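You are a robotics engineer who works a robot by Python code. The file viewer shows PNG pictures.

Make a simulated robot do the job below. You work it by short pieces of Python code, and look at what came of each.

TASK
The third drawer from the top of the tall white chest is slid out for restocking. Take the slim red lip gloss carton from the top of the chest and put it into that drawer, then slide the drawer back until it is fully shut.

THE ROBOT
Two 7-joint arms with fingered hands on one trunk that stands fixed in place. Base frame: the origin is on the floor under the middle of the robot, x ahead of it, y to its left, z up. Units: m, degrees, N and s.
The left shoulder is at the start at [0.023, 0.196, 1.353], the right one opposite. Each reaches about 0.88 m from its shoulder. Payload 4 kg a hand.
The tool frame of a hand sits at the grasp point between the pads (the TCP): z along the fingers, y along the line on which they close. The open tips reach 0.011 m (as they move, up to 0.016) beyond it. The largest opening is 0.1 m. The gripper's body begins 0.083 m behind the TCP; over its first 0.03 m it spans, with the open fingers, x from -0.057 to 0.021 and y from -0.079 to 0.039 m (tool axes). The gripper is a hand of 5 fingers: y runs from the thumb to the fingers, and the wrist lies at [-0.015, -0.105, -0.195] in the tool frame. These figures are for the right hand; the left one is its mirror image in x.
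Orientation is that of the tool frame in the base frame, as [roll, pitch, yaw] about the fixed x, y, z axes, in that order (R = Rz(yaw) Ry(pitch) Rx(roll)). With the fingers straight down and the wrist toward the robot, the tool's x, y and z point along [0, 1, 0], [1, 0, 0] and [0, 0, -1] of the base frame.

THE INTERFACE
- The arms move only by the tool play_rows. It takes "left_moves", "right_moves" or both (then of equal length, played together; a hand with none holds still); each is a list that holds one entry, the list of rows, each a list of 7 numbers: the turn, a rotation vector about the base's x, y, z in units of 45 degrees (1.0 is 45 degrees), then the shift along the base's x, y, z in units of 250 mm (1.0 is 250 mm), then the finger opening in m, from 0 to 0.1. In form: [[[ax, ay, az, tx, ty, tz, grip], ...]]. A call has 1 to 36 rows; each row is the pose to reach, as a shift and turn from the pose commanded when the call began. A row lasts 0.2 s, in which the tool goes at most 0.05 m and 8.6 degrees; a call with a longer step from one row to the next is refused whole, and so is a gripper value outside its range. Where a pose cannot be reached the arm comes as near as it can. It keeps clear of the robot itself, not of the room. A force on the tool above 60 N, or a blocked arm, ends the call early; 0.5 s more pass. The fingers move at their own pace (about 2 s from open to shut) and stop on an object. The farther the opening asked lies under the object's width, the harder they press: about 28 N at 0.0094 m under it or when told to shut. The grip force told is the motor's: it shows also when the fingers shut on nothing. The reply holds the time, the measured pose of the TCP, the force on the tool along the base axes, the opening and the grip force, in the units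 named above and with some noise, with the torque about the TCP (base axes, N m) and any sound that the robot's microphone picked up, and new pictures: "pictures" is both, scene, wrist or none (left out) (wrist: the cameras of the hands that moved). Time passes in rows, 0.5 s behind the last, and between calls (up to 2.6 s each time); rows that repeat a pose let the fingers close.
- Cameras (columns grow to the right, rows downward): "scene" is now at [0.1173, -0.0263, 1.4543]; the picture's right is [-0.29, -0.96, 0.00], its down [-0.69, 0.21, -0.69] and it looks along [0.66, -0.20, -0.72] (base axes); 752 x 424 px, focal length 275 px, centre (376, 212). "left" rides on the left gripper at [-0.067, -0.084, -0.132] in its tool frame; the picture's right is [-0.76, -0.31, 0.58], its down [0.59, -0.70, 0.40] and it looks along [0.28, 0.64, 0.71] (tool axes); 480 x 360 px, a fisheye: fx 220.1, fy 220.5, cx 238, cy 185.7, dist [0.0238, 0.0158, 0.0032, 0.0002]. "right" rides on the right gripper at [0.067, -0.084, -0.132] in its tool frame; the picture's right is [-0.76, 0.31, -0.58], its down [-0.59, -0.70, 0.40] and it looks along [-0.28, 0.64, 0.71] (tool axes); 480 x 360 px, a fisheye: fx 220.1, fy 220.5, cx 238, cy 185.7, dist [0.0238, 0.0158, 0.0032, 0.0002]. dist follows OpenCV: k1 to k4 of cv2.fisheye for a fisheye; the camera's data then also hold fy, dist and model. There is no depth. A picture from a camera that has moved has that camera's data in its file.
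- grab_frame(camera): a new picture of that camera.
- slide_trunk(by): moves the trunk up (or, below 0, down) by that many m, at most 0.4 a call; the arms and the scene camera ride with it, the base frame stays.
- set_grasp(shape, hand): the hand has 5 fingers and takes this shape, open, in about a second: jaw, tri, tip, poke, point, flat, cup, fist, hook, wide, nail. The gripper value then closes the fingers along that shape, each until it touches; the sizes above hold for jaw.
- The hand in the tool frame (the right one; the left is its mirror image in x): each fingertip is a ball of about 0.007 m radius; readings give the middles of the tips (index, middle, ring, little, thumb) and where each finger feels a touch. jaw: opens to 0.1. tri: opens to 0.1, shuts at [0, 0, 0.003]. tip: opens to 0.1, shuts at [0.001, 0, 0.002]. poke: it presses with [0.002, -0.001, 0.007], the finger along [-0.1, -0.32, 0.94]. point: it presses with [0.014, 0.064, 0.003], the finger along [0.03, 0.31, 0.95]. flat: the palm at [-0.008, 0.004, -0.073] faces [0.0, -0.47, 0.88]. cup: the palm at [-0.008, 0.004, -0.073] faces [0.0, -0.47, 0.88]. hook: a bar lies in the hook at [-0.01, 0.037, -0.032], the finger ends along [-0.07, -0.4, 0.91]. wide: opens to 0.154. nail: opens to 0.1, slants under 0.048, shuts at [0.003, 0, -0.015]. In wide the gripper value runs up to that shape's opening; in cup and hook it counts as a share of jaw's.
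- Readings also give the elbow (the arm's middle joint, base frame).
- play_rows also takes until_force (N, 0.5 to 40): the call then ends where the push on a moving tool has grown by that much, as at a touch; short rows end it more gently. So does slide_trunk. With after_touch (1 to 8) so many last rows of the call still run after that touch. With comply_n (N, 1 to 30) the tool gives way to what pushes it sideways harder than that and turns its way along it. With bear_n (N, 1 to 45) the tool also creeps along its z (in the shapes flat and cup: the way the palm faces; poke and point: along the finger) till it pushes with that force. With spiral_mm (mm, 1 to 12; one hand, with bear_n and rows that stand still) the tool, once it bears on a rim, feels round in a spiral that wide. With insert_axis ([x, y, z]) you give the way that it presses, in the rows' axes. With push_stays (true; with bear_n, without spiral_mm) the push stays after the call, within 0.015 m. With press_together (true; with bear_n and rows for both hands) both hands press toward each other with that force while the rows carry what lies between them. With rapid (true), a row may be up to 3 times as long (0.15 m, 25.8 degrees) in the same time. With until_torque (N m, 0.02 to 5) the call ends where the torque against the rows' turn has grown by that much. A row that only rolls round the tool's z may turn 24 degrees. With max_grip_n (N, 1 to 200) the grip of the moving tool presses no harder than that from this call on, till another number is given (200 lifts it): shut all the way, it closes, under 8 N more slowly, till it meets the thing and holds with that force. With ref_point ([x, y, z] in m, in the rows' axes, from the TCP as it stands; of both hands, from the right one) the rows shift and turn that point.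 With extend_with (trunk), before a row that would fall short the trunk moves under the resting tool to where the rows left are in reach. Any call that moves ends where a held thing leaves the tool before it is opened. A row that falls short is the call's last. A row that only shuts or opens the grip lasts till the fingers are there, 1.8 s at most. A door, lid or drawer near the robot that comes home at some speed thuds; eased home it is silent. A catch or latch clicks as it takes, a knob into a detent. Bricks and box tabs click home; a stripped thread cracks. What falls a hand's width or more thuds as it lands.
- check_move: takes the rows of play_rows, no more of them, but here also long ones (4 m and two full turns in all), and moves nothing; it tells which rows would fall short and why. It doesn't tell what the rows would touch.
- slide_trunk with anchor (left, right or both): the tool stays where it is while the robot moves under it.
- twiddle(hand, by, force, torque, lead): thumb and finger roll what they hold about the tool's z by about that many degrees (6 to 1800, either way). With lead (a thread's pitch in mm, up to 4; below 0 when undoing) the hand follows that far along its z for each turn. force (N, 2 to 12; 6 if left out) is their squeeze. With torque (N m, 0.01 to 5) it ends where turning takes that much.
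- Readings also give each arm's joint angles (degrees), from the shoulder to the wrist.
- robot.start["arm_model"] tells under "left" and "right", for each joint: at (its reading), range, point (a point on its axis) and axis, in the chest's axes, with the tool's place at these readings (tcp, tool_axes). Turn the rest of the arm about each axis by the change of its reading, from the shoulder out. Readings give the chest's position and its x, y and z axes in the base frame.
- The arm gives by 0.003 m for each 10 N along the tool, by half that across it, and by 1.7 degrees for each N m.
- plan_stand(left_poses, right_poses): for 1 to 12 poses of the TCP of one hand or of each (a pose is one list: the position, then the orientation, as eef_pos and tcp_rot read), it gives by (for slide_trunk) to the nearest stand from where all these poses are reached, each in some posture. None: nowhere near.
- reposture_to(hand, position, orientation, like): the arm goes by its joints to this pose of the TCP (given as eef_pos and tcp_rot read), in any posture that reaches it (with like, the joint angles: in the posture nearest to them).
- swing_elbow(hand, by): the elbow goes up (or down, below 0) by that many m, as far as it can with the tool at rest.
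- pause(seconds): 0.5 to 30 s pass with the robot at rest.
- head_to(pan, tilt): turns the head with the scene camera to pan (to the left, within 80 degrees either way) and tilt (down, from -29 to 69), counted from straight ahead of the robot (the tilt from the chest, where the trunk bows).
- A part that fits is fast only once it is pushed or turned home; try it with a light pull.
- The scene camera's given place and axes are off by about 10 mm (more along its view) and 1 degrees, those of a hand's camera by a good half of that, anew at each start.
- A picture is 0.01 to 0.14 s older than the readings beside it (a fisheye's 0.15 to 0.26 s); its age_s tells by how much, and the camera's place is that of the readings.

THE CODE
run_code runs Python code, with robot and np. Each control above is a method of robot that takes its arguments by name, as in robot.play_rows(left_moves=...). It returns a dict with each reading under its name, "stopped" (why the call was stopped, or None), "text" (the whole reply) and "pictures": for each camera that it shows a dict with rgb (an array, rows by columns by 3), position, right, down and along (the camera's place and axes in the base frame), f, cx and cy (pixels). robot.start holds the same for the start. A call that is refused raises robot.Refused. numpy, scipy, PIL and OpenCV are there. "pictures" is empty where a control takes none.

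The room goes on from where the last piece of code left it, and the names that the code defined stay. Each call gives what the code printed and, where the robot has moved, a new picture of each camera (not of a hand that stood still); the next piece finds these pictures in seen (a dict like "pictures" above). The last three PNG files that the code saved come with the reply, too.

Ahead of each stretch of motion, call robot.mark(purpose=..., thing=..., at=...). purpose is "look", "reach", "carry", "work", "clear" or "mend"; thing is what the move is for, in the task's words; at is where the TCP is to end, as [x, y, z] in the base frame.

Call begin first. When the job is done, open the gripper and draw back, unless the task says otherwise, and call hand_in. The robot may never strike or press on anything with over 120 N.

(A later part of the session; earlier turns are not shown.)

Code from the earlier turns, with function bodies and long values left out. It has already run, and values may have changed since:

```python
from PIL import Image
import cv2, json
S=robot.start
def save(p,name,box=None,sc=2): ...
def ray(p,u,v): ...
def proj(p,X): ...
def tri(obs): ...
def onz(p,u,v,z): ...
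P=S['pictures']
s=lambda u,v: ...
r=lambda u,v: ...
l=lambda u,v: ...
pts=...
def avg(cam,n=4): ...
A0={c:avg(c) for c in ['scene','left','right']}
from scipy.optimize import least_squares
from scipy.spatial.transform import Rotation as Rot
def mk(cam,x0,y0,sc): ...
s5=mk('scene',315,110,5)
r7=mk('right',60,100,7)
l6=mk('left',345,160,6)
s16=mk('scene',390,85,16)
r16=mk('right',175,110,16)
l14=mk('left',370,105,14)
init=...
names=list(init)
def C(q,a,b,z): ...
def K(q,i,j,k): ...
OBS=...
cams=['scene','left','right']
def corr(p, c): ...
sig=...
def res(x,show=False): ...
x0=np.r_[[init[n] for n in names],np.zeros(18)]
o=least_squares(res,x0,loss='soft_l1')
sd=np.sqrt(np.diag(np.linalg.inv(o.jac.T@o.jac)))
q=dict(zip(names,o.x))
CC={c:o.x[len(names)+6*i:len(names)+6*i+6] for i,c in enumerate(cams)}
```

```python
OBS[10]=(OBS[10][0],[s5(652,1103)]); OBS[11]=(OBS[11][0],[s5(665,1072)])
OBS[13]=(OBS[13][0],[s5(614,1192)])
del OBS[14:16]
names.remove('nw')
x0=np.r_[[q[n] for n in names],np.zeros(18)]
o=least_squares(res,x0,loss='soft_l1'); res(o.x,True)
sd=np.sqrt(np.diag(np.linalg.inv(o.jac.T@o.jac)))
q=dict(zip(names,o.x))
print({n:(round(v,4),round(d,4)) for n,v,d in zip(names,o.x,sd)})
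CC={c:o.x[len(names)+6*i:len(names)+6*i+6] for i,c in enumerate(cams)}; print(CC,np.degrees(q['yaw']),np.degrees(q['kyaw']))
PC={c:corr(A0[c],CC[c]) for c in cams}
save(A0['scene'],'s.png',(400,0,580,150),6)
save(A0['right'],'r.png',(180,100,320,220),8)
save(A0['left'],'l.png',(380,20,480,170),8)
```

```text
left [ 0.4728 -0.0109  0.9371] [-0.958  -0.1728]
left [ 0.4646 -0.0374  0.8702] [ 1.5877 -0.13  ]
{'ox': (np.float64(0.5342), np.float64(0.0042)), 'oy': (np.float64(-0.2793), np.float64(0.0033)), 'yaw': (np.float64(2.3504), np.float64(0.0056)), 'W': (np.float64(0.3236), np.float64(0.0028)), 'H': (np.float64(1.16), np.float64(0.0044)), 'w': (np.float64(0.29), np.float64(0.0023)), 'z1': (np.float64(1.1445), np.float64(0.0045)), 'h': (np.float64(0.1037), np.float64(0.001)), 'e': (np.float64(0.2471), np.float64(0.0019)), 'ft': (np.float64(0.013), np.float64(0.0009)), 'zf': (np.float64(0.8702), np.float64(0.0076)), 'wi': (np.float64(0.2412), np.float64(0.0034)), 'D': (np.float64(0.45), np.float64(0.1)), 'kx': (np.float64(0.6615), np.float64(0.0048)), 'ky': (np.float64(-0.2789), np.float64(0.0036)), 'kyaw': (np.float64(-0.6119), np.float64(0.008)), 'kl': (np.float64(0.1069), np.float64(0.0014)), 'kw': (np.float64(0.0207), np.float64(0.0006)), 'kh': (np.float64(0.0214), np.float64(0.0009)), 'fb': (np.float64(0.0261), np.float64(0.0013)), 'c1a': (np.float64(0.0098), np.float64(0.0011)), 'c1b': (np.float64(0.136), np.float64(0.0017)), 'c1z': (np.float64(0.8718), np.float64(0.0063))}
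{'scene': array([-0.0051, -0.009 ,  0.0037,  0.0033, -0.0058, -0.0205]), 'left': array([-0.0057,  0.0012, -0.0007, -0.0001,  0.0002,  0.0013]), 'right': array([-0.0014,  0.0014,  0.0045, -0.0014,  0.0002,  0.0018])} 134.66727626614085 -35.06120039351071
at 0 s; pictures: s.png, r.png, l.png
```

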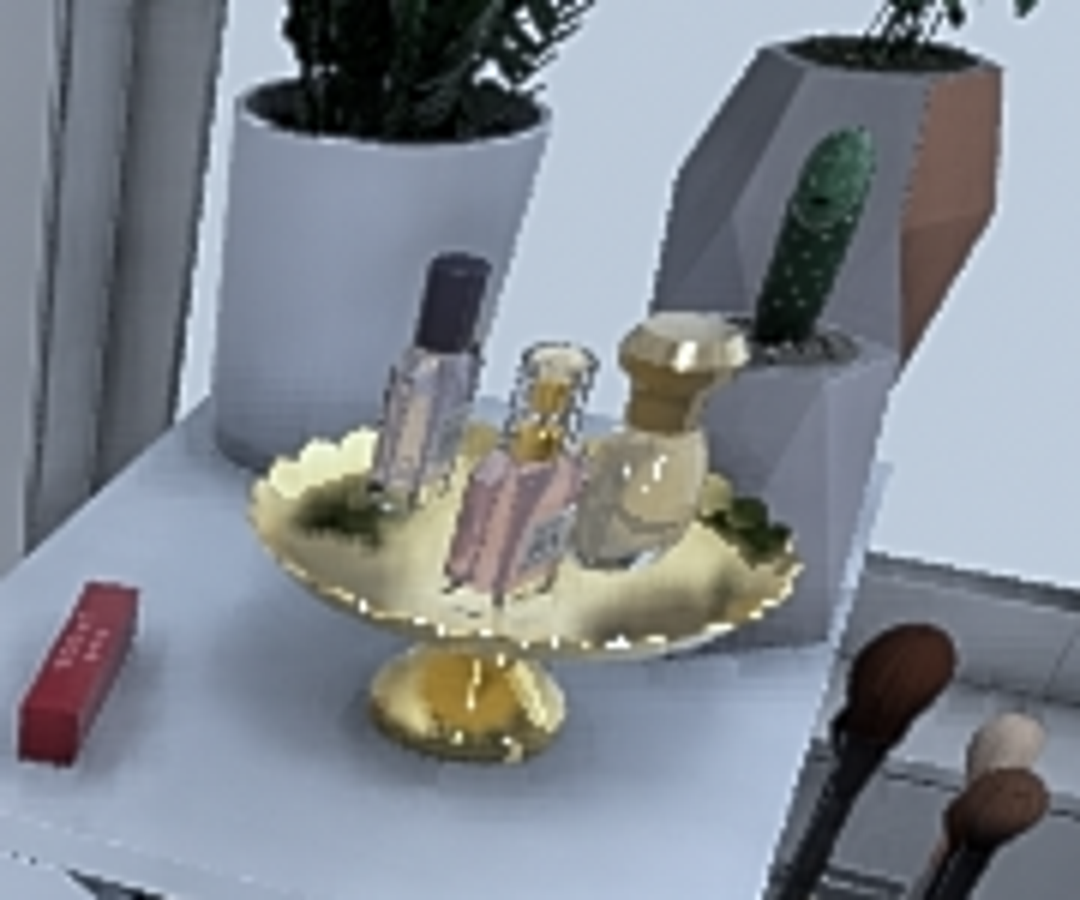

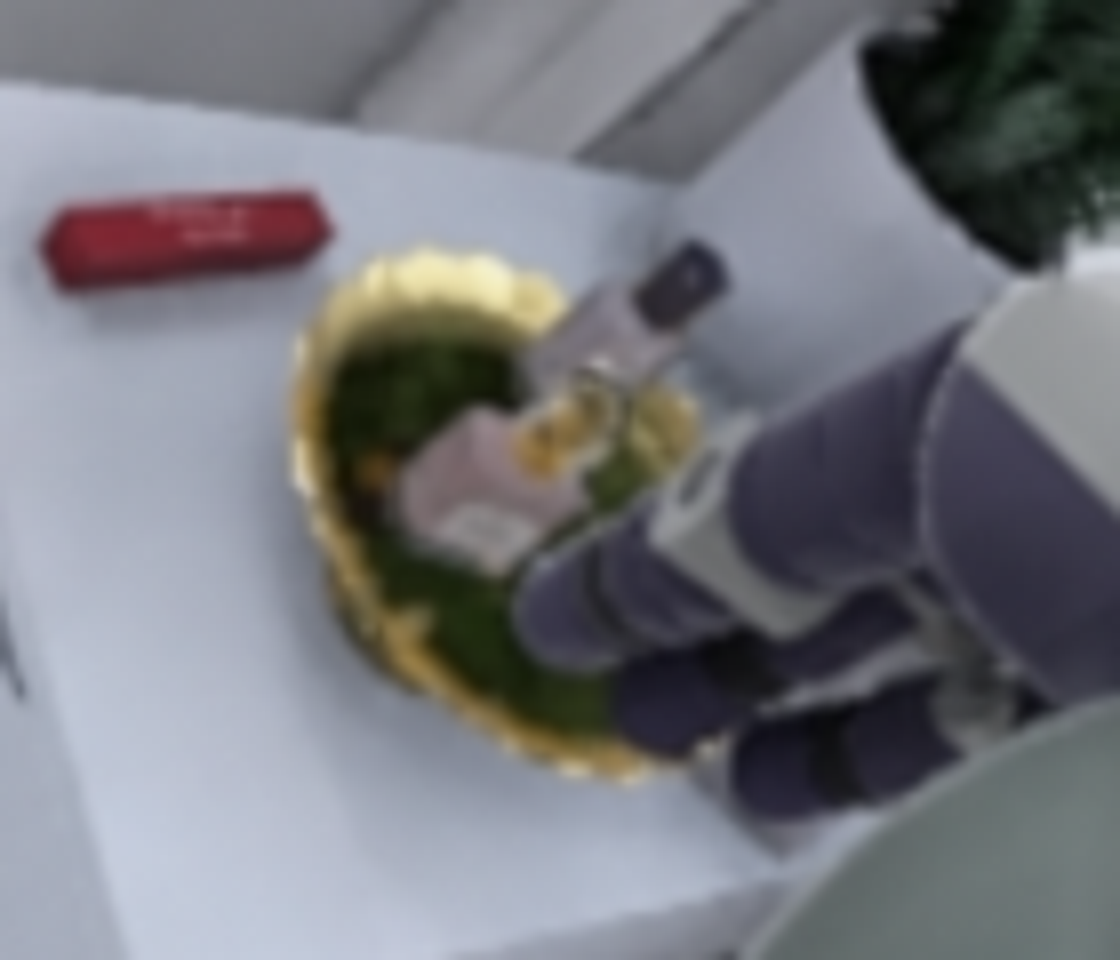

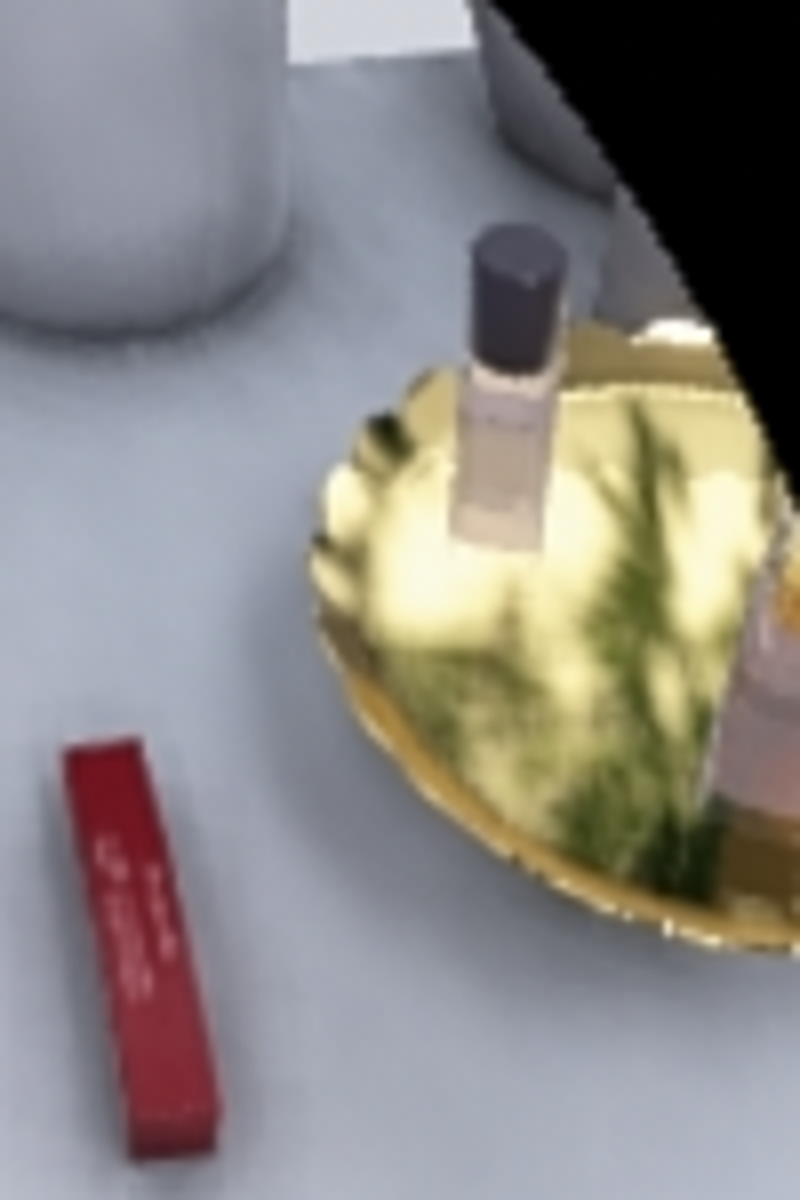

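```python
s6=mk('scene',400,0,6); r8=mk('right',180,100,8); l8=mk('left',380,20,8)
rim=[s6(250,505),s6(290,575),s6(370,618),s6(560,658),s6(700,640),s6(800,575),s6(330,435),
 r8(292,400),r8(320,540),r8(420,690),r8(600,780),r8(430,250),r8(330,295),r8(550,280),
 l8(310,570),l8(360,720),l8(500,855),l8(700,940),l8(420,380),l8(570,325)]
def rr_(x):
    return [np.linalg.norm(onz(PC[c],u,v,x[2])[:2]-x[:2])-x[3] for c,u,v in rim]
t=least_squares(rr_,[.6,-.4,1.23,.1]); print(t.x,np.round(t.fun,3)); TR=t.x
nv=np.array([np.cos(q['yaw']),np.sin(q['yaw']),0]); av=np.array([-nv[1],nv[0],0])
def toC(X): d=np.array(X)-[q['ox'],q['oy'],0]; return np.array([d@av,d@nv,X[2]])
def T(obs): 
    X,e=tri([(PC[c],u,v) for c,u,v in obs]); return X,toC(X),e
print('tray',toC(TR[:3]))
print('cap',T([s6(460,265),r8(700,265),l8(520,255)]))
print('pink',T([s6(560,355),r8(600,405)]))
print('foot',toC(onz(PC['scene'],*s6(467,705)[1:],1.165)))
X=onz(PC['scene'],*s6(625,545)[1:],TR[2]-.008); print('gold base',X,toC(X))
for z in (1.28,1.29,1.3,1.31): print(z,onz(PC['scene'],*s6(688,328)[1:],z))
print('carton',toC(K(q,0,0,0)),toC(K(q,1,0,0)),toC(K(q,-1,0,0)))
print('brown',T([s5(419,570),r7(600,592)]), T([s5(417,598),l6(322,390)]))
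print('pink',T([s5(662,693),l6(612,432),r7(655,872)]))
print('chg',[toC(onz(PC[c],u,v,q['c1z'])) for c,u,v in [l6(396,654),l6(483,668),l6(468,745),l6(383,730),l6(358,668),l6(348,706)]])
print('side top L',T([l6(85,835),r7(122,462),s5(112,785)]))
print('side top R',T([l6(672,975),r7(200,1080),s5(640,1055)]))
print('wall', [toC(onz(PC['scene'],u,v,0)) for u,v in [(240,424),(335,297)]])
print('desk corner',T([s5(724,1005),r7(490,1130)]))
```

```text
[ 0.6036 -0.4132  1.231   0.0934] [-0.001 -0.     0.002  0.005 -0.001 -0.001  0.006 -0.001 -0.001  0.001
 -0.002 -0.    -0.001  0.    -0.001 -0.001 -0.001 -0.001 -0.001 -0.   ]
tray [ 0.0448 -0.144   1.231 ]
cap (array([ 0.6534, -0.4   ,  1.3   ]), array([ 0.0001, -0.1696,  1.3   ]), [array([-0.3,  0.2]), array([ 0.4, -0.2]), array([0.3, 0.4])])
pink (array([ 0.5711, -0.3876,  1.2978]), array([ 0.0499, -0.103 ,  1.2978]), [array([0.3, 0.4]), array([ 0. , -0.4])])
foot [ 0.0452 -0.143   1.165 ]
gold base [ 0.5948 -0.4542  1.223 ] [ 0.0799 -0.167   1.223 ]
1.28 [ 0.6303 -0.482   1.28  ]
1.29 [ 0.6032 -0.4584  1.29  ]
1.3 [ 0.5761 -0.4348  1.3   ]
1.31 [ 0.549  -0.4113  1.31  ]
carton [-0.0908 -0.0892  1.16  ] [-0.1003 -0.1418  1.16  ] [-0.0813 -0.0366  1.16  ]
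brown (array([ 0.5809, -0.2308,  0.8793]), array([-0.0672,  0.0017,  0.8793]), [array([0.4, 0.3]), array([ 0. , -0.4])]) (array([ 0.5863, -0.2325,  0.8493]), array([-0.0699, -0.0033,  0.8493]), [array([ 0.1, -0. ]), array([-0.2,  0.1])])
pink (array([ 0.4792, -0.3332,  0.8602]), array([0.077 , 0.0004, 0.8602]), [array([-0.6, -1. ]), array([-0.4,  0.2]), array([-0.1,  1. ])])
chg [array([-0.0121,  0.1191,  0.8718]), array([0.0298, 0.1182, 0.8718]), array([0.0302, 0.153 , 0.8718]), array([-0.0104,  0.1539,  0.8718]), array([-0.0284,  0.1286,  0.8718]), array([-0.0291,  0.1464,  0.8718])]
side top L (array([ 0.4636, -0.0287,  0.9258]), array([-0.1259,  0.2278,  0.9258]), [array([1.6, 0.4]), array([ 1.1, -0.1]), array([-2.4,  0.4])])
side top R (array([ 0.2782, -0.2123,  0.918 ]), array([0.1349, 0.2276, 0.918 ]), [array([ 1.5, -0.4]), array([ 0.2, -1.6]), array([-0.2,  1.9])])
wall [array([-0.4675,  0.6368,  0.    ]), array([-0.4405, -0.037 ,  0.    ])]
desk corner (array([ 0.3559, -0.3378,  0.7222]), array([0.1679, 0.0837, 0.7222]), [array([-0.2, -0.2]), array([-0. ,  0.2])])
at 0 s; pictures: none, as the robot has not moved
```

```python
UP=np.array([0,0,1.])
def Rhand(phi,p):
    f=np.cos(np.radians(phi))*nv+np.sin(np.radians(phi))*av
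    z=-(np.cos(np.radians(p))*UP+np.sin(np.radians(p))*f)
    y=np.cross(f,UP); x=np.cross(y,z)
    return Rot.from_matrix(np.array([x,y,z]).T)
def B(a,b,z): return C(q,a,b,z)
cmd={'p':np.array(S['right_eef_pos']),'R':Rot.from_euler('xyz',S['right_tcp_rot'],degrees=True),'g':0.1}
def rows_of(poses):
    return [list((R*cmd['R'].inv()).as_rotvec(degrees=True)/45)+list((np.array(p)-cmd['p'])/.25)+[float(g)] for p,R,g in poses]
phi0=np.degrees(q['kyaw'])+180-np.degrees(q['yaw']); print(phi0)
kd=np.array([np.cos(q['kyaw']),np.sin(q['kyaw']),0])
G=K(q,0,0,0)-.015*kd+[0,0,.013]; Rg=Rhand(phi0,26); print(G,Rg.as_matrix(),Rg.as_euler('xyz',degrees=True))
zg=Rg.as_matrix()[:,2]
route=[(G-.15*zg,Rg,.055),(G-.06*zg,Rg,.055),(G,Rg,.055),(G-.06*zg,Rg,.055),(B(-.06,.1,1.24),Rhand(5,26),.05),(B(-.02,.11,1.05),Rhand(0,26),.05),(B(-.02,.06,.863),Rhand(0,26),.05),
(B(-.02,.12,1.0),Rhand(0,30),.05),(B(-.02,.27,1.0),Rhand(0,45),.05),(B(-.02,.29,.88),Rhand(0,55),.05),(B(-.02,.15,.88),Rhand(0,55),.05),(B(-.02,.01,.88),Rhand(0,55),.05)]
print(robot.check_move(right_moves=[rows_of(route)])['text'])
AM=S['arm_model']['right']
def fk(j,chest=S):
    Rm=np.eye(3); t=np.zeros(3); pts=[]
    for a,a0,p,ax in zip(j,AM['at'],AM['point'],AM['axis']):
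        p=np.array(p); pts.append(Rm@p+t)
        Ri=Rot.from_rotvec(np.array(ax)/np.linalg.norm(ax)*np.radians(a-a0)).as_matrix()
        t=Rm@(p-Ri@p)+t; Rm=Rm@Ri
    Cx=np.array(chest['chest axes']).T; c0=np.array(chest['chest position'])
    return c0+Cx@(Rm@AM['tcp']+t),Cx@Rm@np.array(AM['tool_axes']).T,[c0+Cx@p for p in pts]
def ik(p,R,j0):
    lo,hi=np.array(AM['range']).T
    def f(j):
        X,M,_=fk(j); return np.r_[(X-p)*1000,(Rot.from_matrix(M)*R.inv()).as_rotvec()*300,(j-j0)*.01]
    o=least_squares(f,np.clip(j0,lo+1,hi-1),bounds=(lo,hi)); return o.x,np.abs(o.fun[:6]).max()
j=np.array(AM['at'])
for p,R,g in route:
    j,e=ik(p,R,j); _,_,pts=fk(j); print(np.round(j),round(e,1),'elbow',pts[3],'wristC',toC(pts[5]))
```

```text
10.271523340348438
[ 0.6492 -0.2703  1.173 ] [[-0.7357  0.5745  0.3588]
 [ 0.5163  0.8185 -0.2518]
 [-0.4384  0.     -0.8988]] [180.      26.     144.9388]
right hand would fall short: row 7, 8, 9, 10, 11, 12 (row 7: joint 1, 2 at its end (1 is at the shoulder); short by 0.126 m and 0.0 degrees; another posture of the arm reaches the last pose; with extend_with the robot looks for a place from which the rows are in reach)
right fingertips at the last pose, as now bent (base frame): [[0.578, -0.218, 0.875], [0.588, -0.226, 0.887], [0.593, -0.231, 0.903], [0.584, -0.228, 0.927], [0.502, -0.302, 0.878]]
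[-38. 134.  40.  98. 111. -36. -24.] 0.0 elbow [ 0.2002 -0.4296  1.5346] wristC [0.04   0.0424 1.4896]
[-49. 134.  39.  93. 109. -27. -28.] 0.0 elbow [ 0.2317 -0.4294  1.4981] wristC [0.0329 0.0035 1.4087]
[-58. 135.  41.  87. 110. -23. -33.] 0.0 elbow [ 0.2534 -0.4269  1.4659] wristC [ 0.0282 -0.0223  1.3548]
[-49. 134.  39.  93. 109. -27. -28.] 0.0 elbow [ 0.2316 -0.4297  1.4976] wristC [0.0329 0.0035 1.4087]
[-43. 130.  47. 124.  71. -43.  24.] 0.0 elbow [ 0.202  -0.4456  1.5101] wristC [0.0511 0.1625 1.4217]
[-66. 131.  37. 128.  22. -45.  61.] 0.0 elbow [ 0.2513 -0.445   1.4243] wristC [0.0852 0.182  1.2317]
[-66. 147.  10. 113. -19. -31. 112.] 92.5 elbow [ 0.3027 -0.3788  1.4403] wristC [0.1183 0.1103 1.1447]
[-66. 147.  22. 127.   4. -50.  88.] 3.0 elbow [ 0.3052 -0.3733  1.4435] wristC [0.087  0.202  1.1798]
[-66. 147.  31. 144.  10. -69.  78.] 59.8 elbow [ 0.3064 -0.3698  1.4463] wristC [0.1108 0.2936 1.2251]
[-66. 147.  20. 143.  -3. -65.  81.] 141.9 elbow [ 0.3047 -0.3745  1.4427] wristC [0.143  0.2717 1.1937]
[-66. 147.  14. 131.  -8. -60.  85.] 120.3 elbow [ 0.3036 -0.3769  1.4412] wristC [0.1326 0.207  1.1616]
[-66. 147.   9. 115. -14. -50.  91.] 109.5 elbow [ 0.3025 -0.3791  1.4402] wristC [0.126  0.1205 1.1425]
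at 0 s; pictures: scene
```

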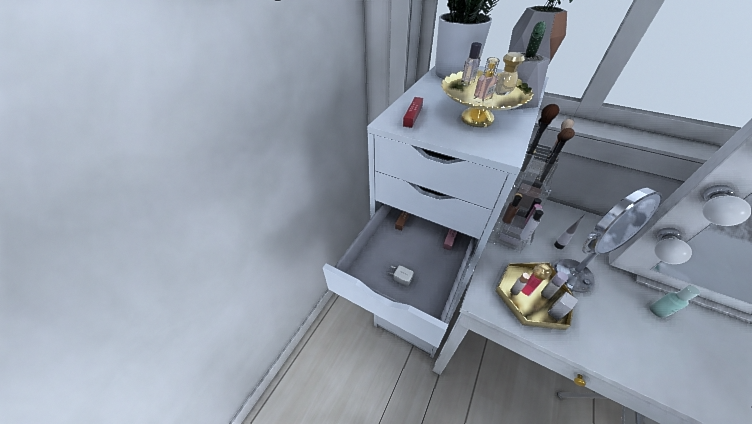

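```python
def ik_el(p,R,j0,ez):
    lo,hi=np.array(AM['range']).T
    def f(j):
        X,M,pts=fk(j); return np.r_[(X-p)*1000,(Rot.from_matrix(M)*R.inv()).as_rotvec()*300,(pts[3][2]-ez)*30]
    o=least_squares(f,np.clip(j0,lo+1,hi-1),bounds=(lo,hi)); return o.x,np.abs(o.fun[:6]).max()
js=np.array(AM['at'])
PRE=G-.13*zg
for ez in (1.25,1.3,1.35,1.4):
    j1,e=ik_el(PRE,Rg,np.array([60,55,-70,95,140,-40,0.]),ez)
    print('ez',ez,np.round(j1),round(e,2),fk(j1)[2][3])
    for t_ in np.linspace(0,1,9):
        X,M,pts=fk(js+(j1-js)*t_); print('    ',X,'C',toC(X),'z',M[:,2],'el',pts[3])
    j=j1
    for p,R,g in route[1:]:
        j,e=ik(p,R,j); _,_,pts=fk(j); print(np.round(j),round(e,1),'elbow',pts[3],toC(pts[3]))
```

```text
335  1.334 ] z [ 0.1901 -0.0687 -0.9793] el [ 0.1632 -0.5039  1.284 ]
     [ 0.531  -0.3382  1.3127] C [ 0.0437 -0.0396  1.3127] z [ 0.2299 -0.1221 -0.9654] el [ 0.2066 -0.4751  1.2651]
     [ 0.5696 -0.2931  1.2975] C [-0.0155 -0.0347  1.2975] z [ 0.2845 -0.1851 -0.9405] el [ 0.2479 -0.4388  1.2538]
     [ 0.6026 -0.2376  1.2899] C [-0.078  -0.0184  1.2899] z [ 0.3588 -0.2518 -0.8987] el [ 0.2852 -0.3962  1.25  ]
[ 57.  38. -26.  93.  57. -85. -36.] 0.0 elbow [ 0.2701 -0.3994  1.2226] [0.2723 0.1003 1.2226]
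[ 53.  38. -26.  87.  56. -78. -41.] 0.0 elbow [ 0.2617 -0.3967  1.2041] [0.2764 0.1081 1.2041]
[ 57.  38. -26.  93.  57. -85. -36.] 0.0 elbow [ 0.27   -0.3996  1.2227] [0.2724 0.1002 1.2227]
[  52.   37.  -27.  124.   50. -100.   -8.] 0.0 elbow [ 0.2624 -0.392   1.199 ] [0.2725 0.1109 1.199 ]
[ 22.  45. -30. 128.  29. -77.  -4.] 0.0 elbow [ 0.1396 -0.4272  1.1244] [0.3847 0.1722 1.1244]
[ 13.  40. -36.  99.  21. -45. -12.] 0.0 elbow [ 0.1076 -0.4023  1.0893] [0.3899 0.2124 1.0893]
[ 15.  42. -33. 126.  17. -71.  -5.] 0.0 elbow [ 0.1134 -0.4149  1.1016] [0.3946 0.1994 1.1016]
[  6.  27. -56. 137. -28. -86.  -4.] 0.0 elbow [ 0.069  -0.3271  1.0369] [0.3645 0.293  1.0369]
[  2.  25. -66. 114. -50. -74.  13.] 0.0 elbow [ 0.0419 -0.3184  1.0308] [0.3776 0.3183 1.0308]
[ 10.  37. -58. 110. -36. -61.  15.] 0.0 elbow [ 0.0864 -0.3824  1.0693] [0.391  0.2415 1.0693]
[ 20.  44. -54.  97. -24. -44.  16.] 0.0 elbow [ 0.1272 -0.4151  1.1072] [0.385  0.1895 1.1072]
ez 1.3 [ 73.  48. -44.  97.  69. -81. -25.] 0.0 [ 0.2645 -0.4373  1.3   ]
     [ 0.2955 -0.3411  1.4462] C [0.2132 0.1238 1.4462] z [ 0.0002  0.0002 -0.9999] el [-0.0221 -0.5177  1.4676]
     [ 0.3268 -0.3669  1.4309] C [0.2091 0.0835 1.4309] z [ 0.0449  0.0332 -0.9984] el [ 0.     -0.5317  1.4276]
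     [ 0.3624 -0.3834  1.4092] C [0.1954 0.0467 1.4092] z [ 0.0798  0.0485 -0.9956] el [ 0.0289 -0.5387  1.3907]
     [ 0.4019 -0.3883  1.384 ] C [0.1707 0.0154 1.384 ] z [ 0.1082  0.0447 -0.9931] el [ 0.0633 -0.5385  1.3585]
     [ 0.4441 -0.3806  1.3579] C [ 0.1353 -0.0087  1.3579] z [ 0.135   0.0206 -0.9906] el [ 0.102  -0.5312  1.3322]
     [ 0.4872 -0.3602  1.3336] C [ 0.0903 -0.0244  1.3336] z [ 0.1667 -0.024  -0.9856] el [ 0.1433 -0.517   1.3129]
     [ 0.5291 -0.3282  1.3132] C [ 0.038  -0.0312  1.3132] z [ 0.2105 -0.0876 -0.9736] el [ 0.1854 -0.4963  1.3011]
     [ 0.5681 -0.2866  1.2983] C [-0.019  -0.029   1.2983] z [ 0.2731 -0.1661 -0.9475] el [ 0.2264 -0.4695  1.2969]
     [ 0.6026 -0.2376  1.2899] C [-0.078  -0.0184  1.2899] z [ 0.3588 -0.2518 -0.8987] el [ 0.2645 -0.4373  1.3   ]
[ 67.  49. -45.  93.  67. -73. -30.] 0.0 elbow [ 0.2556 -0.4391  1.2744] [0.3105 0.0822 1.2744]
[ 63.  48. -46.  87.  66. -66. -35.] 0.0 elbow [ 0.2525 -0.4349  1.2549] [0.3098 0.0874 1.2549]
[ 67.  49. -45.  93.  67. -73. -30.] 0.0 elbow [ 0.2555 -0.4392  1.2745] [0.3106 0.0822 1.2745]
[ 65.  50. -45. 124.  58. -87.   1.] 0.0 elbow [ 0.2487 -0.4434  1.268 ] [0.3185 0.084  1.268 ]
[ 39.  57. -54. 128.  31. -68.  11.] 0.0 elbow [ 0.1667 -0.4712  1.2016] [0.3963 0.1219 1.2016]
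[ 27.  49. -59.  99.  17. -40.   9.] 0.0 elbow [ 0.1476 -0.4391  1.1416] [0.3873 0.1581 1.1416]
[ 32.  54. -56. 126.  18. -65.  13.] 0.0 elbow [ 0.1535 -0.4586  1.1705] [0.3969 0.1401 1.1705]
[ 23.  34. -73. 137. -22. -94.  13.] 0.0 elbow [ 0.1483 -0.3637  1.0781] [0.3338 0.2113 1.0781]
[ 18.  29. -85. 114. -43. -85.  25.] 0.0 elbow [ 0.1203 -0.337   1.0531] [0.3349 0.2499 1.0531]
[ 26.  42. -78. 110. -32. -69.  28.] 0.0 elbow [ 0.1464 -0.4036  1.106 ] [0.3632 0.1842 1.106 ]
[ 34.  48. -75.  97. -24. -49.  31.] 0.0 elbow [ 0.1671 -0.4331  1.1472] [0.3692 0.1486 1.1472]
ez 1.35 [ 87.  54. -64.  97.  77. -70. -21.] 0.0 [ 0.2476 -0.4584  1.35  ]
     [ 0.2955 -0.3411  1.4462] C [0.2132 0.1238 1.4462] z [ 0.0002  0.0002 -0.9999] el [-0.0221 -0.5177  1.4676]
     [ 0.3269 -0.3652  1.4292] C [0.2078 0.0847 1.4292] z [ 0.0412  0.0555 -0.9975] el [-0.0042 -0.531   1.4293]
     [ 0.363  -0.3789  1.4065] C [0.1918 0.0495 1.4065] z [ 0.0732  0.0881 -0.9933] el [ 0.0217 -0.5382  1.3951]
     [ 0.4032 -0.3804  1.3808] C [0.1642 0.0201 1.3808] z [ 0.0992  0.0954 -0.9904] el [ 0.0543 -0.5392  1.3669]
     [ 0.4459 -0.3692  1.3552] C [ 0.126  -0.0019  1.3552] z [ 0.1242  0.0757 -0.9893] el [ 0.0917 -0.534   1.3462]
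     [ 0.4889 -0.3464  1.3318] C [ 0.0794 -0.0159  1.3318] z [ 0.1556  0.0282 -0.9873] el [ 0.1319 -0.5229  1.3339]
     [ 0.5302 -0.3146  1.3125] C [ 0.0276 -0.0223  1.3125] z [ 0.2011 -0.046  -0.9784] el [ 0.1727 -0.5063  1.3306]
     [ 0.5683 -0.277   1.2983] C [-0.0259 -0.0224  1.2983] z [ 0.2677 -0.1423 -0.9529] el [ 0.2119 -0.4845  1.3362]
     [ 0.6026 -0.2376  1.2899] C [-0.078  -0.0184  1.2899] z [ 0.3588 -0.2518 -0.8987] el [ 0.2476 -0.4584  1.35  ]
[ 81.  54. -66.  93.  75. -63. -26.] 0.0 elbow [ 0.2454 -0.4588  1.3254] [0.3316 0.0753 1.3254]
[ 76.  53. -68.  87.  75. -56. -31.] 0.0 elbow [ 0.2478 -0.4539  1.3052] [0.3265 0.0772 1.3052]
[ 80.  54. -66.  93.  75. -63. -26.] 0.0 elbow [ 0.2454 -0.4588  1.3254] [0.3316 0.0753 1.3254]
[ 81.  56. -66. 124.  63. -76.   8.] 0.0 elbow [ 0.2367 -0.4662  1.3289] [0.343  0.0762 1.3289]
[ 57.  62. -75. 128.  31. -62.  22.] 0.0 elbow [ 0.1861 -0.4842  1.2549] [0.3916 0.099  1.2549]
[ 41.  53. -78.  99.  13. -38.  24.] 0.0 elbow [ 0.1799 -0.4512  1.1809] [0.3728 0.1269 1.1809]
[ 48.  58. -76. 126.  17. -62.  25.] 0.0 elbow [ 0.1817 -0.4721  1.2193] [0.3863 0.1107 1.2193]
[ 39.  36. -89. 137. -17. -99.  26.] 0.0 elbow [ 0.2081 -0.3735  1.1214] [0.2982 0.1622 1.1214]
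[  32.   29. -101.  114.  -36.  -94.   35.] 0.0 elbow [ 0.1828 -0.3341  1.0795] [0.2885 0.2081 1.0795]
[ 40.  42. -96. 110. -28. -75.  39.] 0.0 elbow [ 0.1954 -0.4055  1.1391] [0.3297 0.1484 1.1391]
[ 47.  49. -94.  97. -24. -53.  42.] 0.0 elbow [ 0.2022 -0.4364  1.1813] [0.3466 0.1217 1.1813]
ez 1.4 [103.  57. -87.  97.  85. -60. -20.] 0.0 [ 0.2332 -0.4658  1.4   ]
     [ 0.2955 -0.3411  1.4462] C [0.2132 0.1238 1.4462] z [ 0.0002  0.0002 -0.9999] el [-0.0221 -0.5177  1.4676]
     [ 0.3275 -0.3632  1.4268] C [0.206  0.0856 1.4268] z [ 0.0392  0.0823 -0.9958] el [-0.007  -0.5309  1.4285]
     [ 0.3651 -0.373   1.4023] C [0.1861 0.0522 1.4023] z [ 0.0694  0.1363 -0.9882] el [ 0.0179 -0.5381  1.3949]
     [ 0.4071 -0.3688  1.3759] C [0.1534 0.0257 1.3759] z [ 0.0929  0.158  -0.983 ] el [ 0.0508 -0.5393  1.3693]
     [ 0.4508 -0.3516  1.3506] C [0.1101 0.0072 1.3506] z [ 0.1157  0.1444 -0.9827] el [ 0.089  -0.5346  1.3537]
     [ 0.4937 -0.3243  1.3282] C [ 0.0605 -0.0035  1.3282] z [ 0.1462  0.0937 -0.9847] el [ 0.1293 -0.5243  1.3492]
     [ 0.5335 -0.2922  1.3099] C [ 0.0096 -0.0087  1.3099] z [ 0.1934  0.0068 -0.981 ] el [ 0.1687 -0.5089  1.356 ]
     [ 0.5696 -0.2613  1.2966] C [-0.0378 -0.012   1.2966] z [ 0.2639 -0.1117 -0.958 ] el [ 0.2042 -0.4892  1.3734]
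     [ 0.6026 -0.2376  1.2899] C [-0.078  -0.0184  1.2899] z [ 0.3588 -0.2518 -0.8987] el [ 0.2332 -0.4658  1.4   ]
[ 97.  56. -89.  93.  83. -53. -24.] 0.0 elbow [ 0.2382 -0.4651  1.3758] [0.3411 0.0759 1.3758]
[ 91.  55. -91.  87.  83. -46. -28.] 0.0 elbow [ 0.2462 -0.4595  1.3549] [0.3315 0.0743 1.3549]
[ 97.  56. -89.  93.  83. -53. -24.] 0.0 elbow [ 0.2382 -0.4651  1.3756] [0.3411 0.0759 1.3756]
[ 99.  59. -87. 124.  66. -66.  13.] 0.0 elbow [ 0.2259 -0.4736  1.3845] [0.3558 0.0786 1.3845]
[ 75.  62. -96. 128.  30. -57.  31.] 0.0 elbow [ 0.2029 -0.4859  1.2999] [0.3809 0.0859 1.2999]
[ 55.  53. -97.  99.   8. -36.  39.] 0.0 elbow [ 0.2086 -0.4523  1.2144] [0.3532 0.1058 1.2144]
[ 64.  59. -94. 126.  16. -60.  34.] 0.0 elbow [ 0.2055 -0.4743  1.2606] [0.3709 0.0924 1.2606]
[  53.   35. -103.  137.  -10. -102.   38.] 0.0 elbow [ 0.2576 -0.3681  1.1665] [0.2591 0.1313 1.1665]
[  44.   25. -114.  114.  -27. -100.   45.] 0.0 elbow [ 0.2357 -0.3172  1.109 ] [0.239  0.1829 1.109 ]
[  53.   40. -113.  110.  -24.  -80.   49.] 0.0 elbow [ 0.2401 -0.3947  1.1718] [0.2902 0.1247 1.1718]
[  60.   47. -112.   97.  -22.  -57.   53.] 0.0 elbow [ 0.2364 -0.4294  1.2138] [0.3174 0.1026 1.2138]
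at 0 s; pictures: none, as the robot has not moved
```

```python
PRE=G-.17*zg+.012*(-kd)
j1,e=ik_el(PRE,Rg,np.array([80,55,-60,95,80,-70,-20.]),1.36); print(PRE,j1,e)
for t_ in np.linspace(0,1,7):
    X,M,pts=fk(js+(j1-js)*t_); print('    ',toC(X))
def show(r):
    print('stopped',r['stopped']); 
    for k in r:
        if k.startswith('right') or k in('t','chest position','sound'): print(k,r[k])
robot.mark(purpose='reach',thing='slim red lip gloss carton',at=[float(v) for v in G])
r=robot.set_grasp(shape='tri',hand='right'); print(r['right_fingertips'])
r=robot.reposture_to(hand='right',position=[float(v) for v in PRE],orientation=[float(v) for v in Rg.as_euler('xyz',degrees=True)],like=[float(v) for v in j1])
print(r['text'])
cmd.update(p=PRE.copy(),R=Rg)
```

```text
[ 0.5784 -0.2206  1.3258] [ 88.775   53.2831 -60.8546 101.0301  77.6921 -76.3456 -17.3565] 6.253331186201195e-12
     [0.2132 0.1238 1.4462]
     [0.2054 0.0772 1.4233]
     [0.1772 0.039  1.3942]
     [0.1292 0.0128 1.3659]
     [0.0664 0.0003 1.3435]
     [-0.0034  0.0008  1.3298]
     [-0.0727  0.0107  1.3258]
[[0.0093, 0.0544, 0.0001], [-0.009, 0.0565, 0.0049], [-0.024, -0.0149, -0.0346], [-0.0358, -0.0131, -0.0408], [0.0001, -0.0588, 0.0033]]
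t: 3.6
left_eef_pos: [0.552, -0.0281, 1.4271]
left_tcp_rot: [179.9, 0.1, 90.0]
left_ft_force: [0.2, 0.2, -0.7]
left_torque: [-0.01, 0.01, 0.03]
left_opening: 0.0998
left_finger_force: 0.1
left_shape: jaw
left_fingertips: [[-0.0056, 0.0556, -0.0005], [0.0119, 0.0568, 0.0044], [0.028, 0.0581, -0.0005], [0.0427, 0.0528, -0.021], [-0.0007, -0.0575, 0.0029]]
left_joint angles: [128.4, 15.3, -97.4, 79.9, -88.0, 83.1, -115.5]
left_elbow: [0.2939, 0.2599, 1.5544]
right_eef_pos: [0.5793, -0.2207, 1.3248]
right_tcp_rot: [180.0, 26.1, 144.9]
right_ft_force: [-0.2, -0.1, -0.5]
right_torque: [0.0, -0.02, -0.02]
right_opening: 0.0997
right_finger_force: 0.1
right_shape: tri
right_fingertips: [[0.0093, 0.0544, 0.0001], [-0.009, 0.0565, 0.0049], [-0.0245, -0.0174, -0.0398], [-0.0325, -0.0161, -0.0477], [0.0001, -0.0588, 0.0033]]
right_joint angles: [87.6, 52.5, -58.6, 100.7, 76.9, -77.7, -17.7]
right_elbow: [0.252, -0.4536, 1.3538]
trunk travel left (down, up): [-0.55, 0.197]
chest position: [0.0041, -0.0001, 1.3509]
chest axes: [[0.9999, 0.0, -0.0115], [0.0, 1.0, 0.0003], [0.0115, -0.0003, 0.9999]]
head pan, tilt: [-16.8, 46.3]
at 4 s; pictures: scene, right
```

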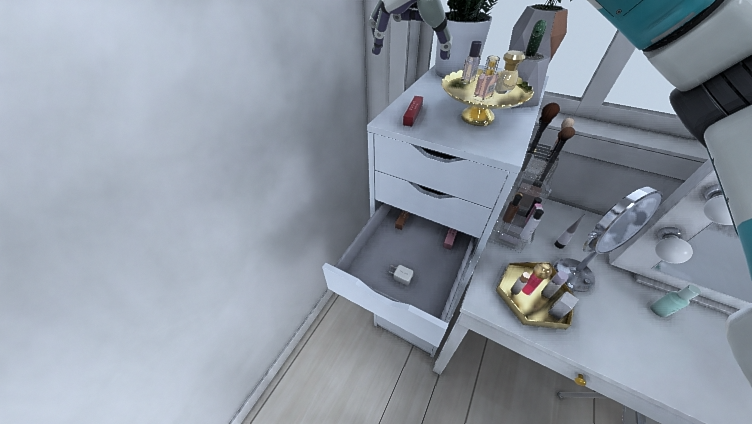

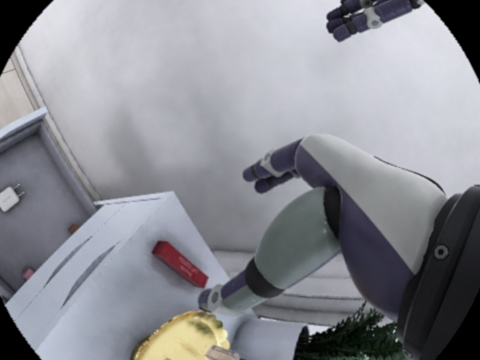

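```python
A1={c:avg(c) for c in ['scene','left','right']}
P1={c:corr(A1[c],CC[c]) for c in cams}
def overlay(p,name,box,sc,pts,off=.5):
    im=Image.fromarray(np.asarray(p['rgb']).astype(np.uint8)).crop(box); im=np.array(im.resize((int(im.width*sc),int(im.height*sc)),Image.BICUBIC))
    for X in pts:
        u,v=(proj(p,X)+off-box[:2])*sc
        cv2.circle(im,(int(u),int(v)),3,(0,255,0),-1)
    Image.fromarray(im).save(name)
kp=[K(q,i,j,k) for i in(-1,1) for j in(-1,1) for k in (0,1)]+[B(-q['W']/2,0,q['H']),B(-q['w']/2,0,q['z1']),B(-q['w']/2,0,q['z1']-2*q['h'])]
def tips(r):
    R=Rot.from_euler('xyz',r['right_tcp_rot'],degrees=True); return [np.array(r['right_eef_pos'])+R.apply(t) for t in r['right_fingertips']]
overlay(P1['right'],'r.png',(130,180,290,320),7,kp+tips(r))
overlay(P1['left'],'l.png',(240,0,480,360),3.5,kp+tips(r))
overlay(P1['scene'],'s.png',(350,0,490,150),7,kp+tips(r),0)
```

```text
at 4 s; pictures: r.png, l.png, s.png
```

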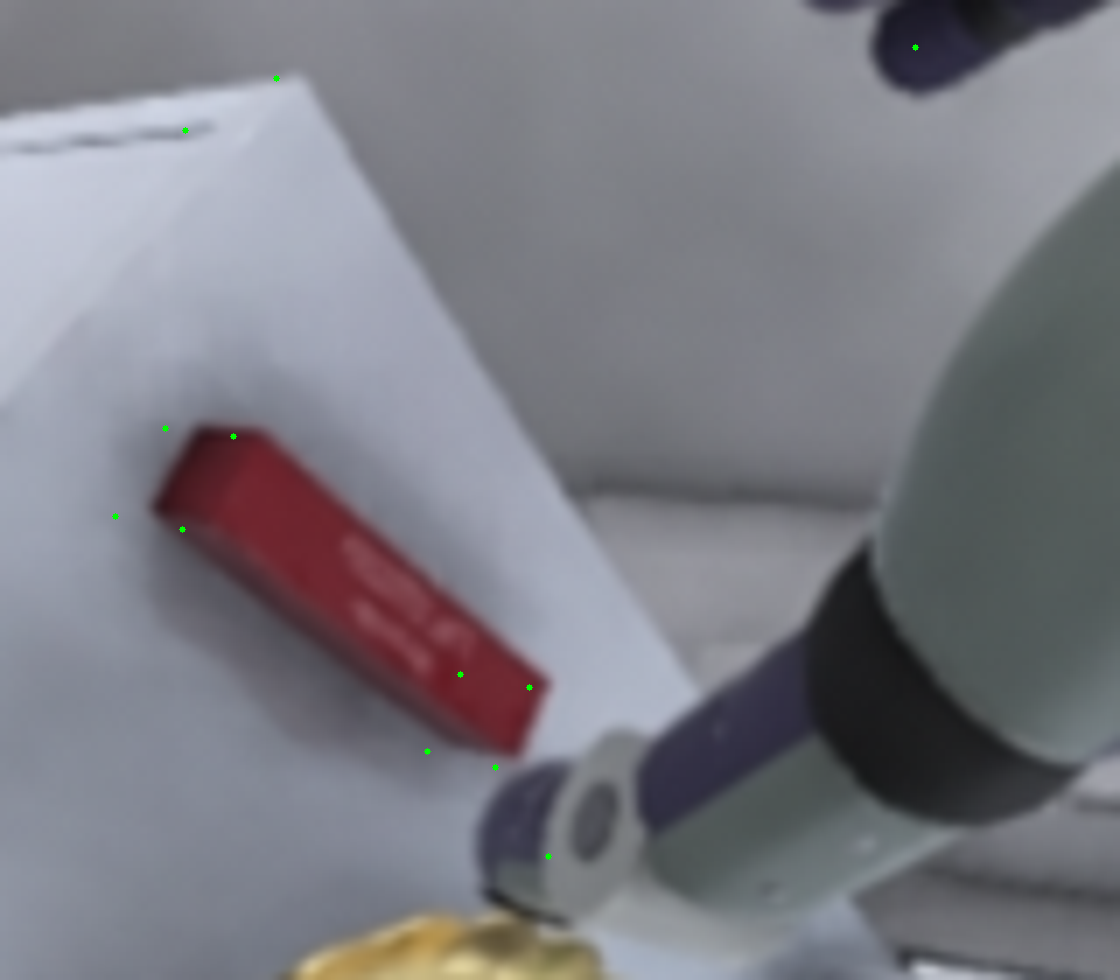

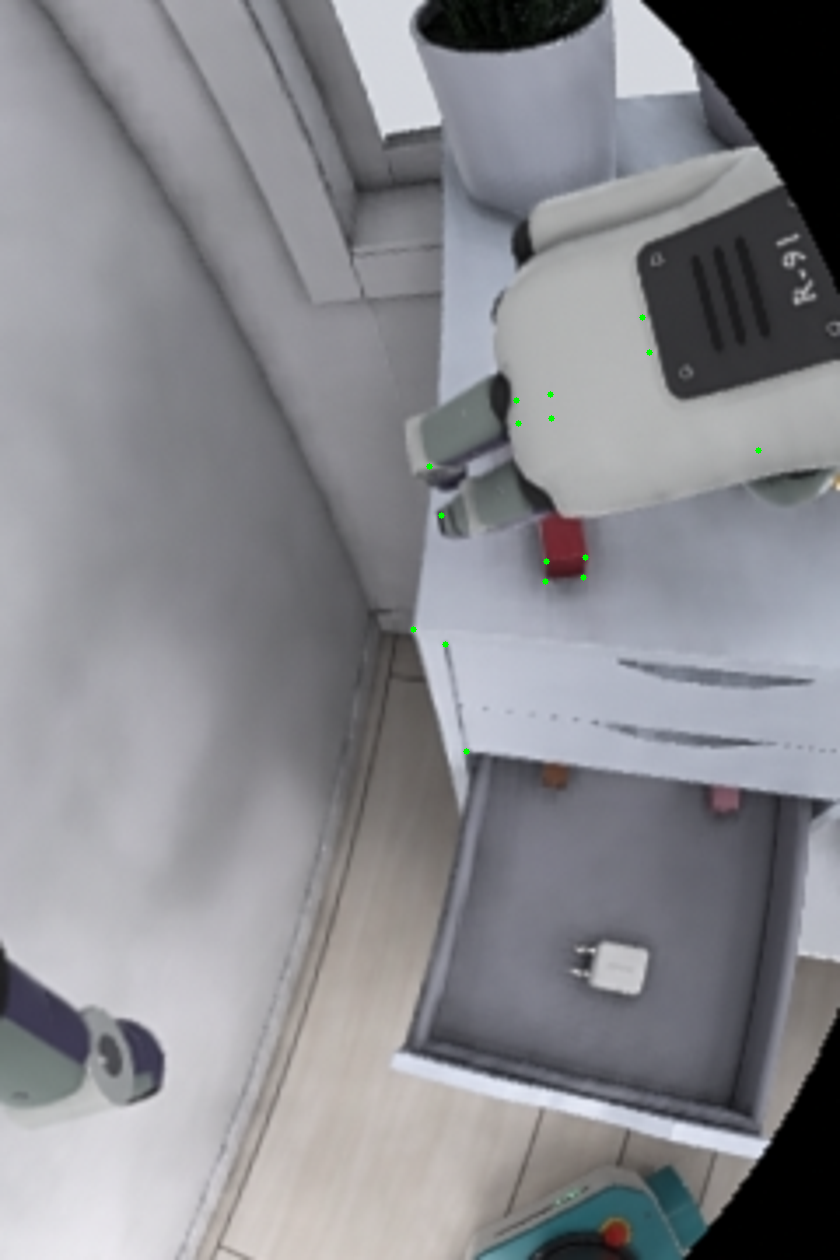

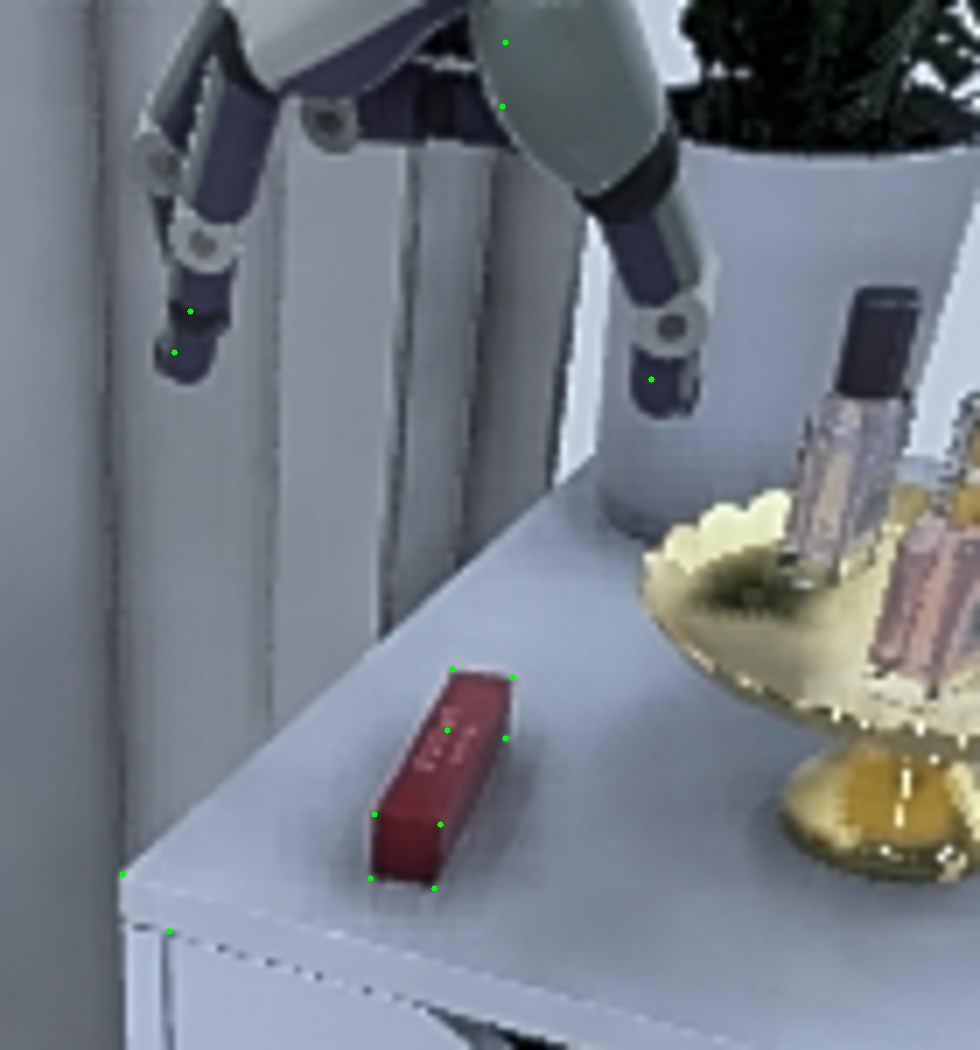

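```python
save(A1['right'],'r.png',(0,95,180,315),6)
save(A1['right'],'r2.png',(230,140,310,210),12)
save(A1['right'],'r3.png',(140,230,230,320),12)
```

```text
at 4 s; pictures: r.png, r2.png, r3.png
```

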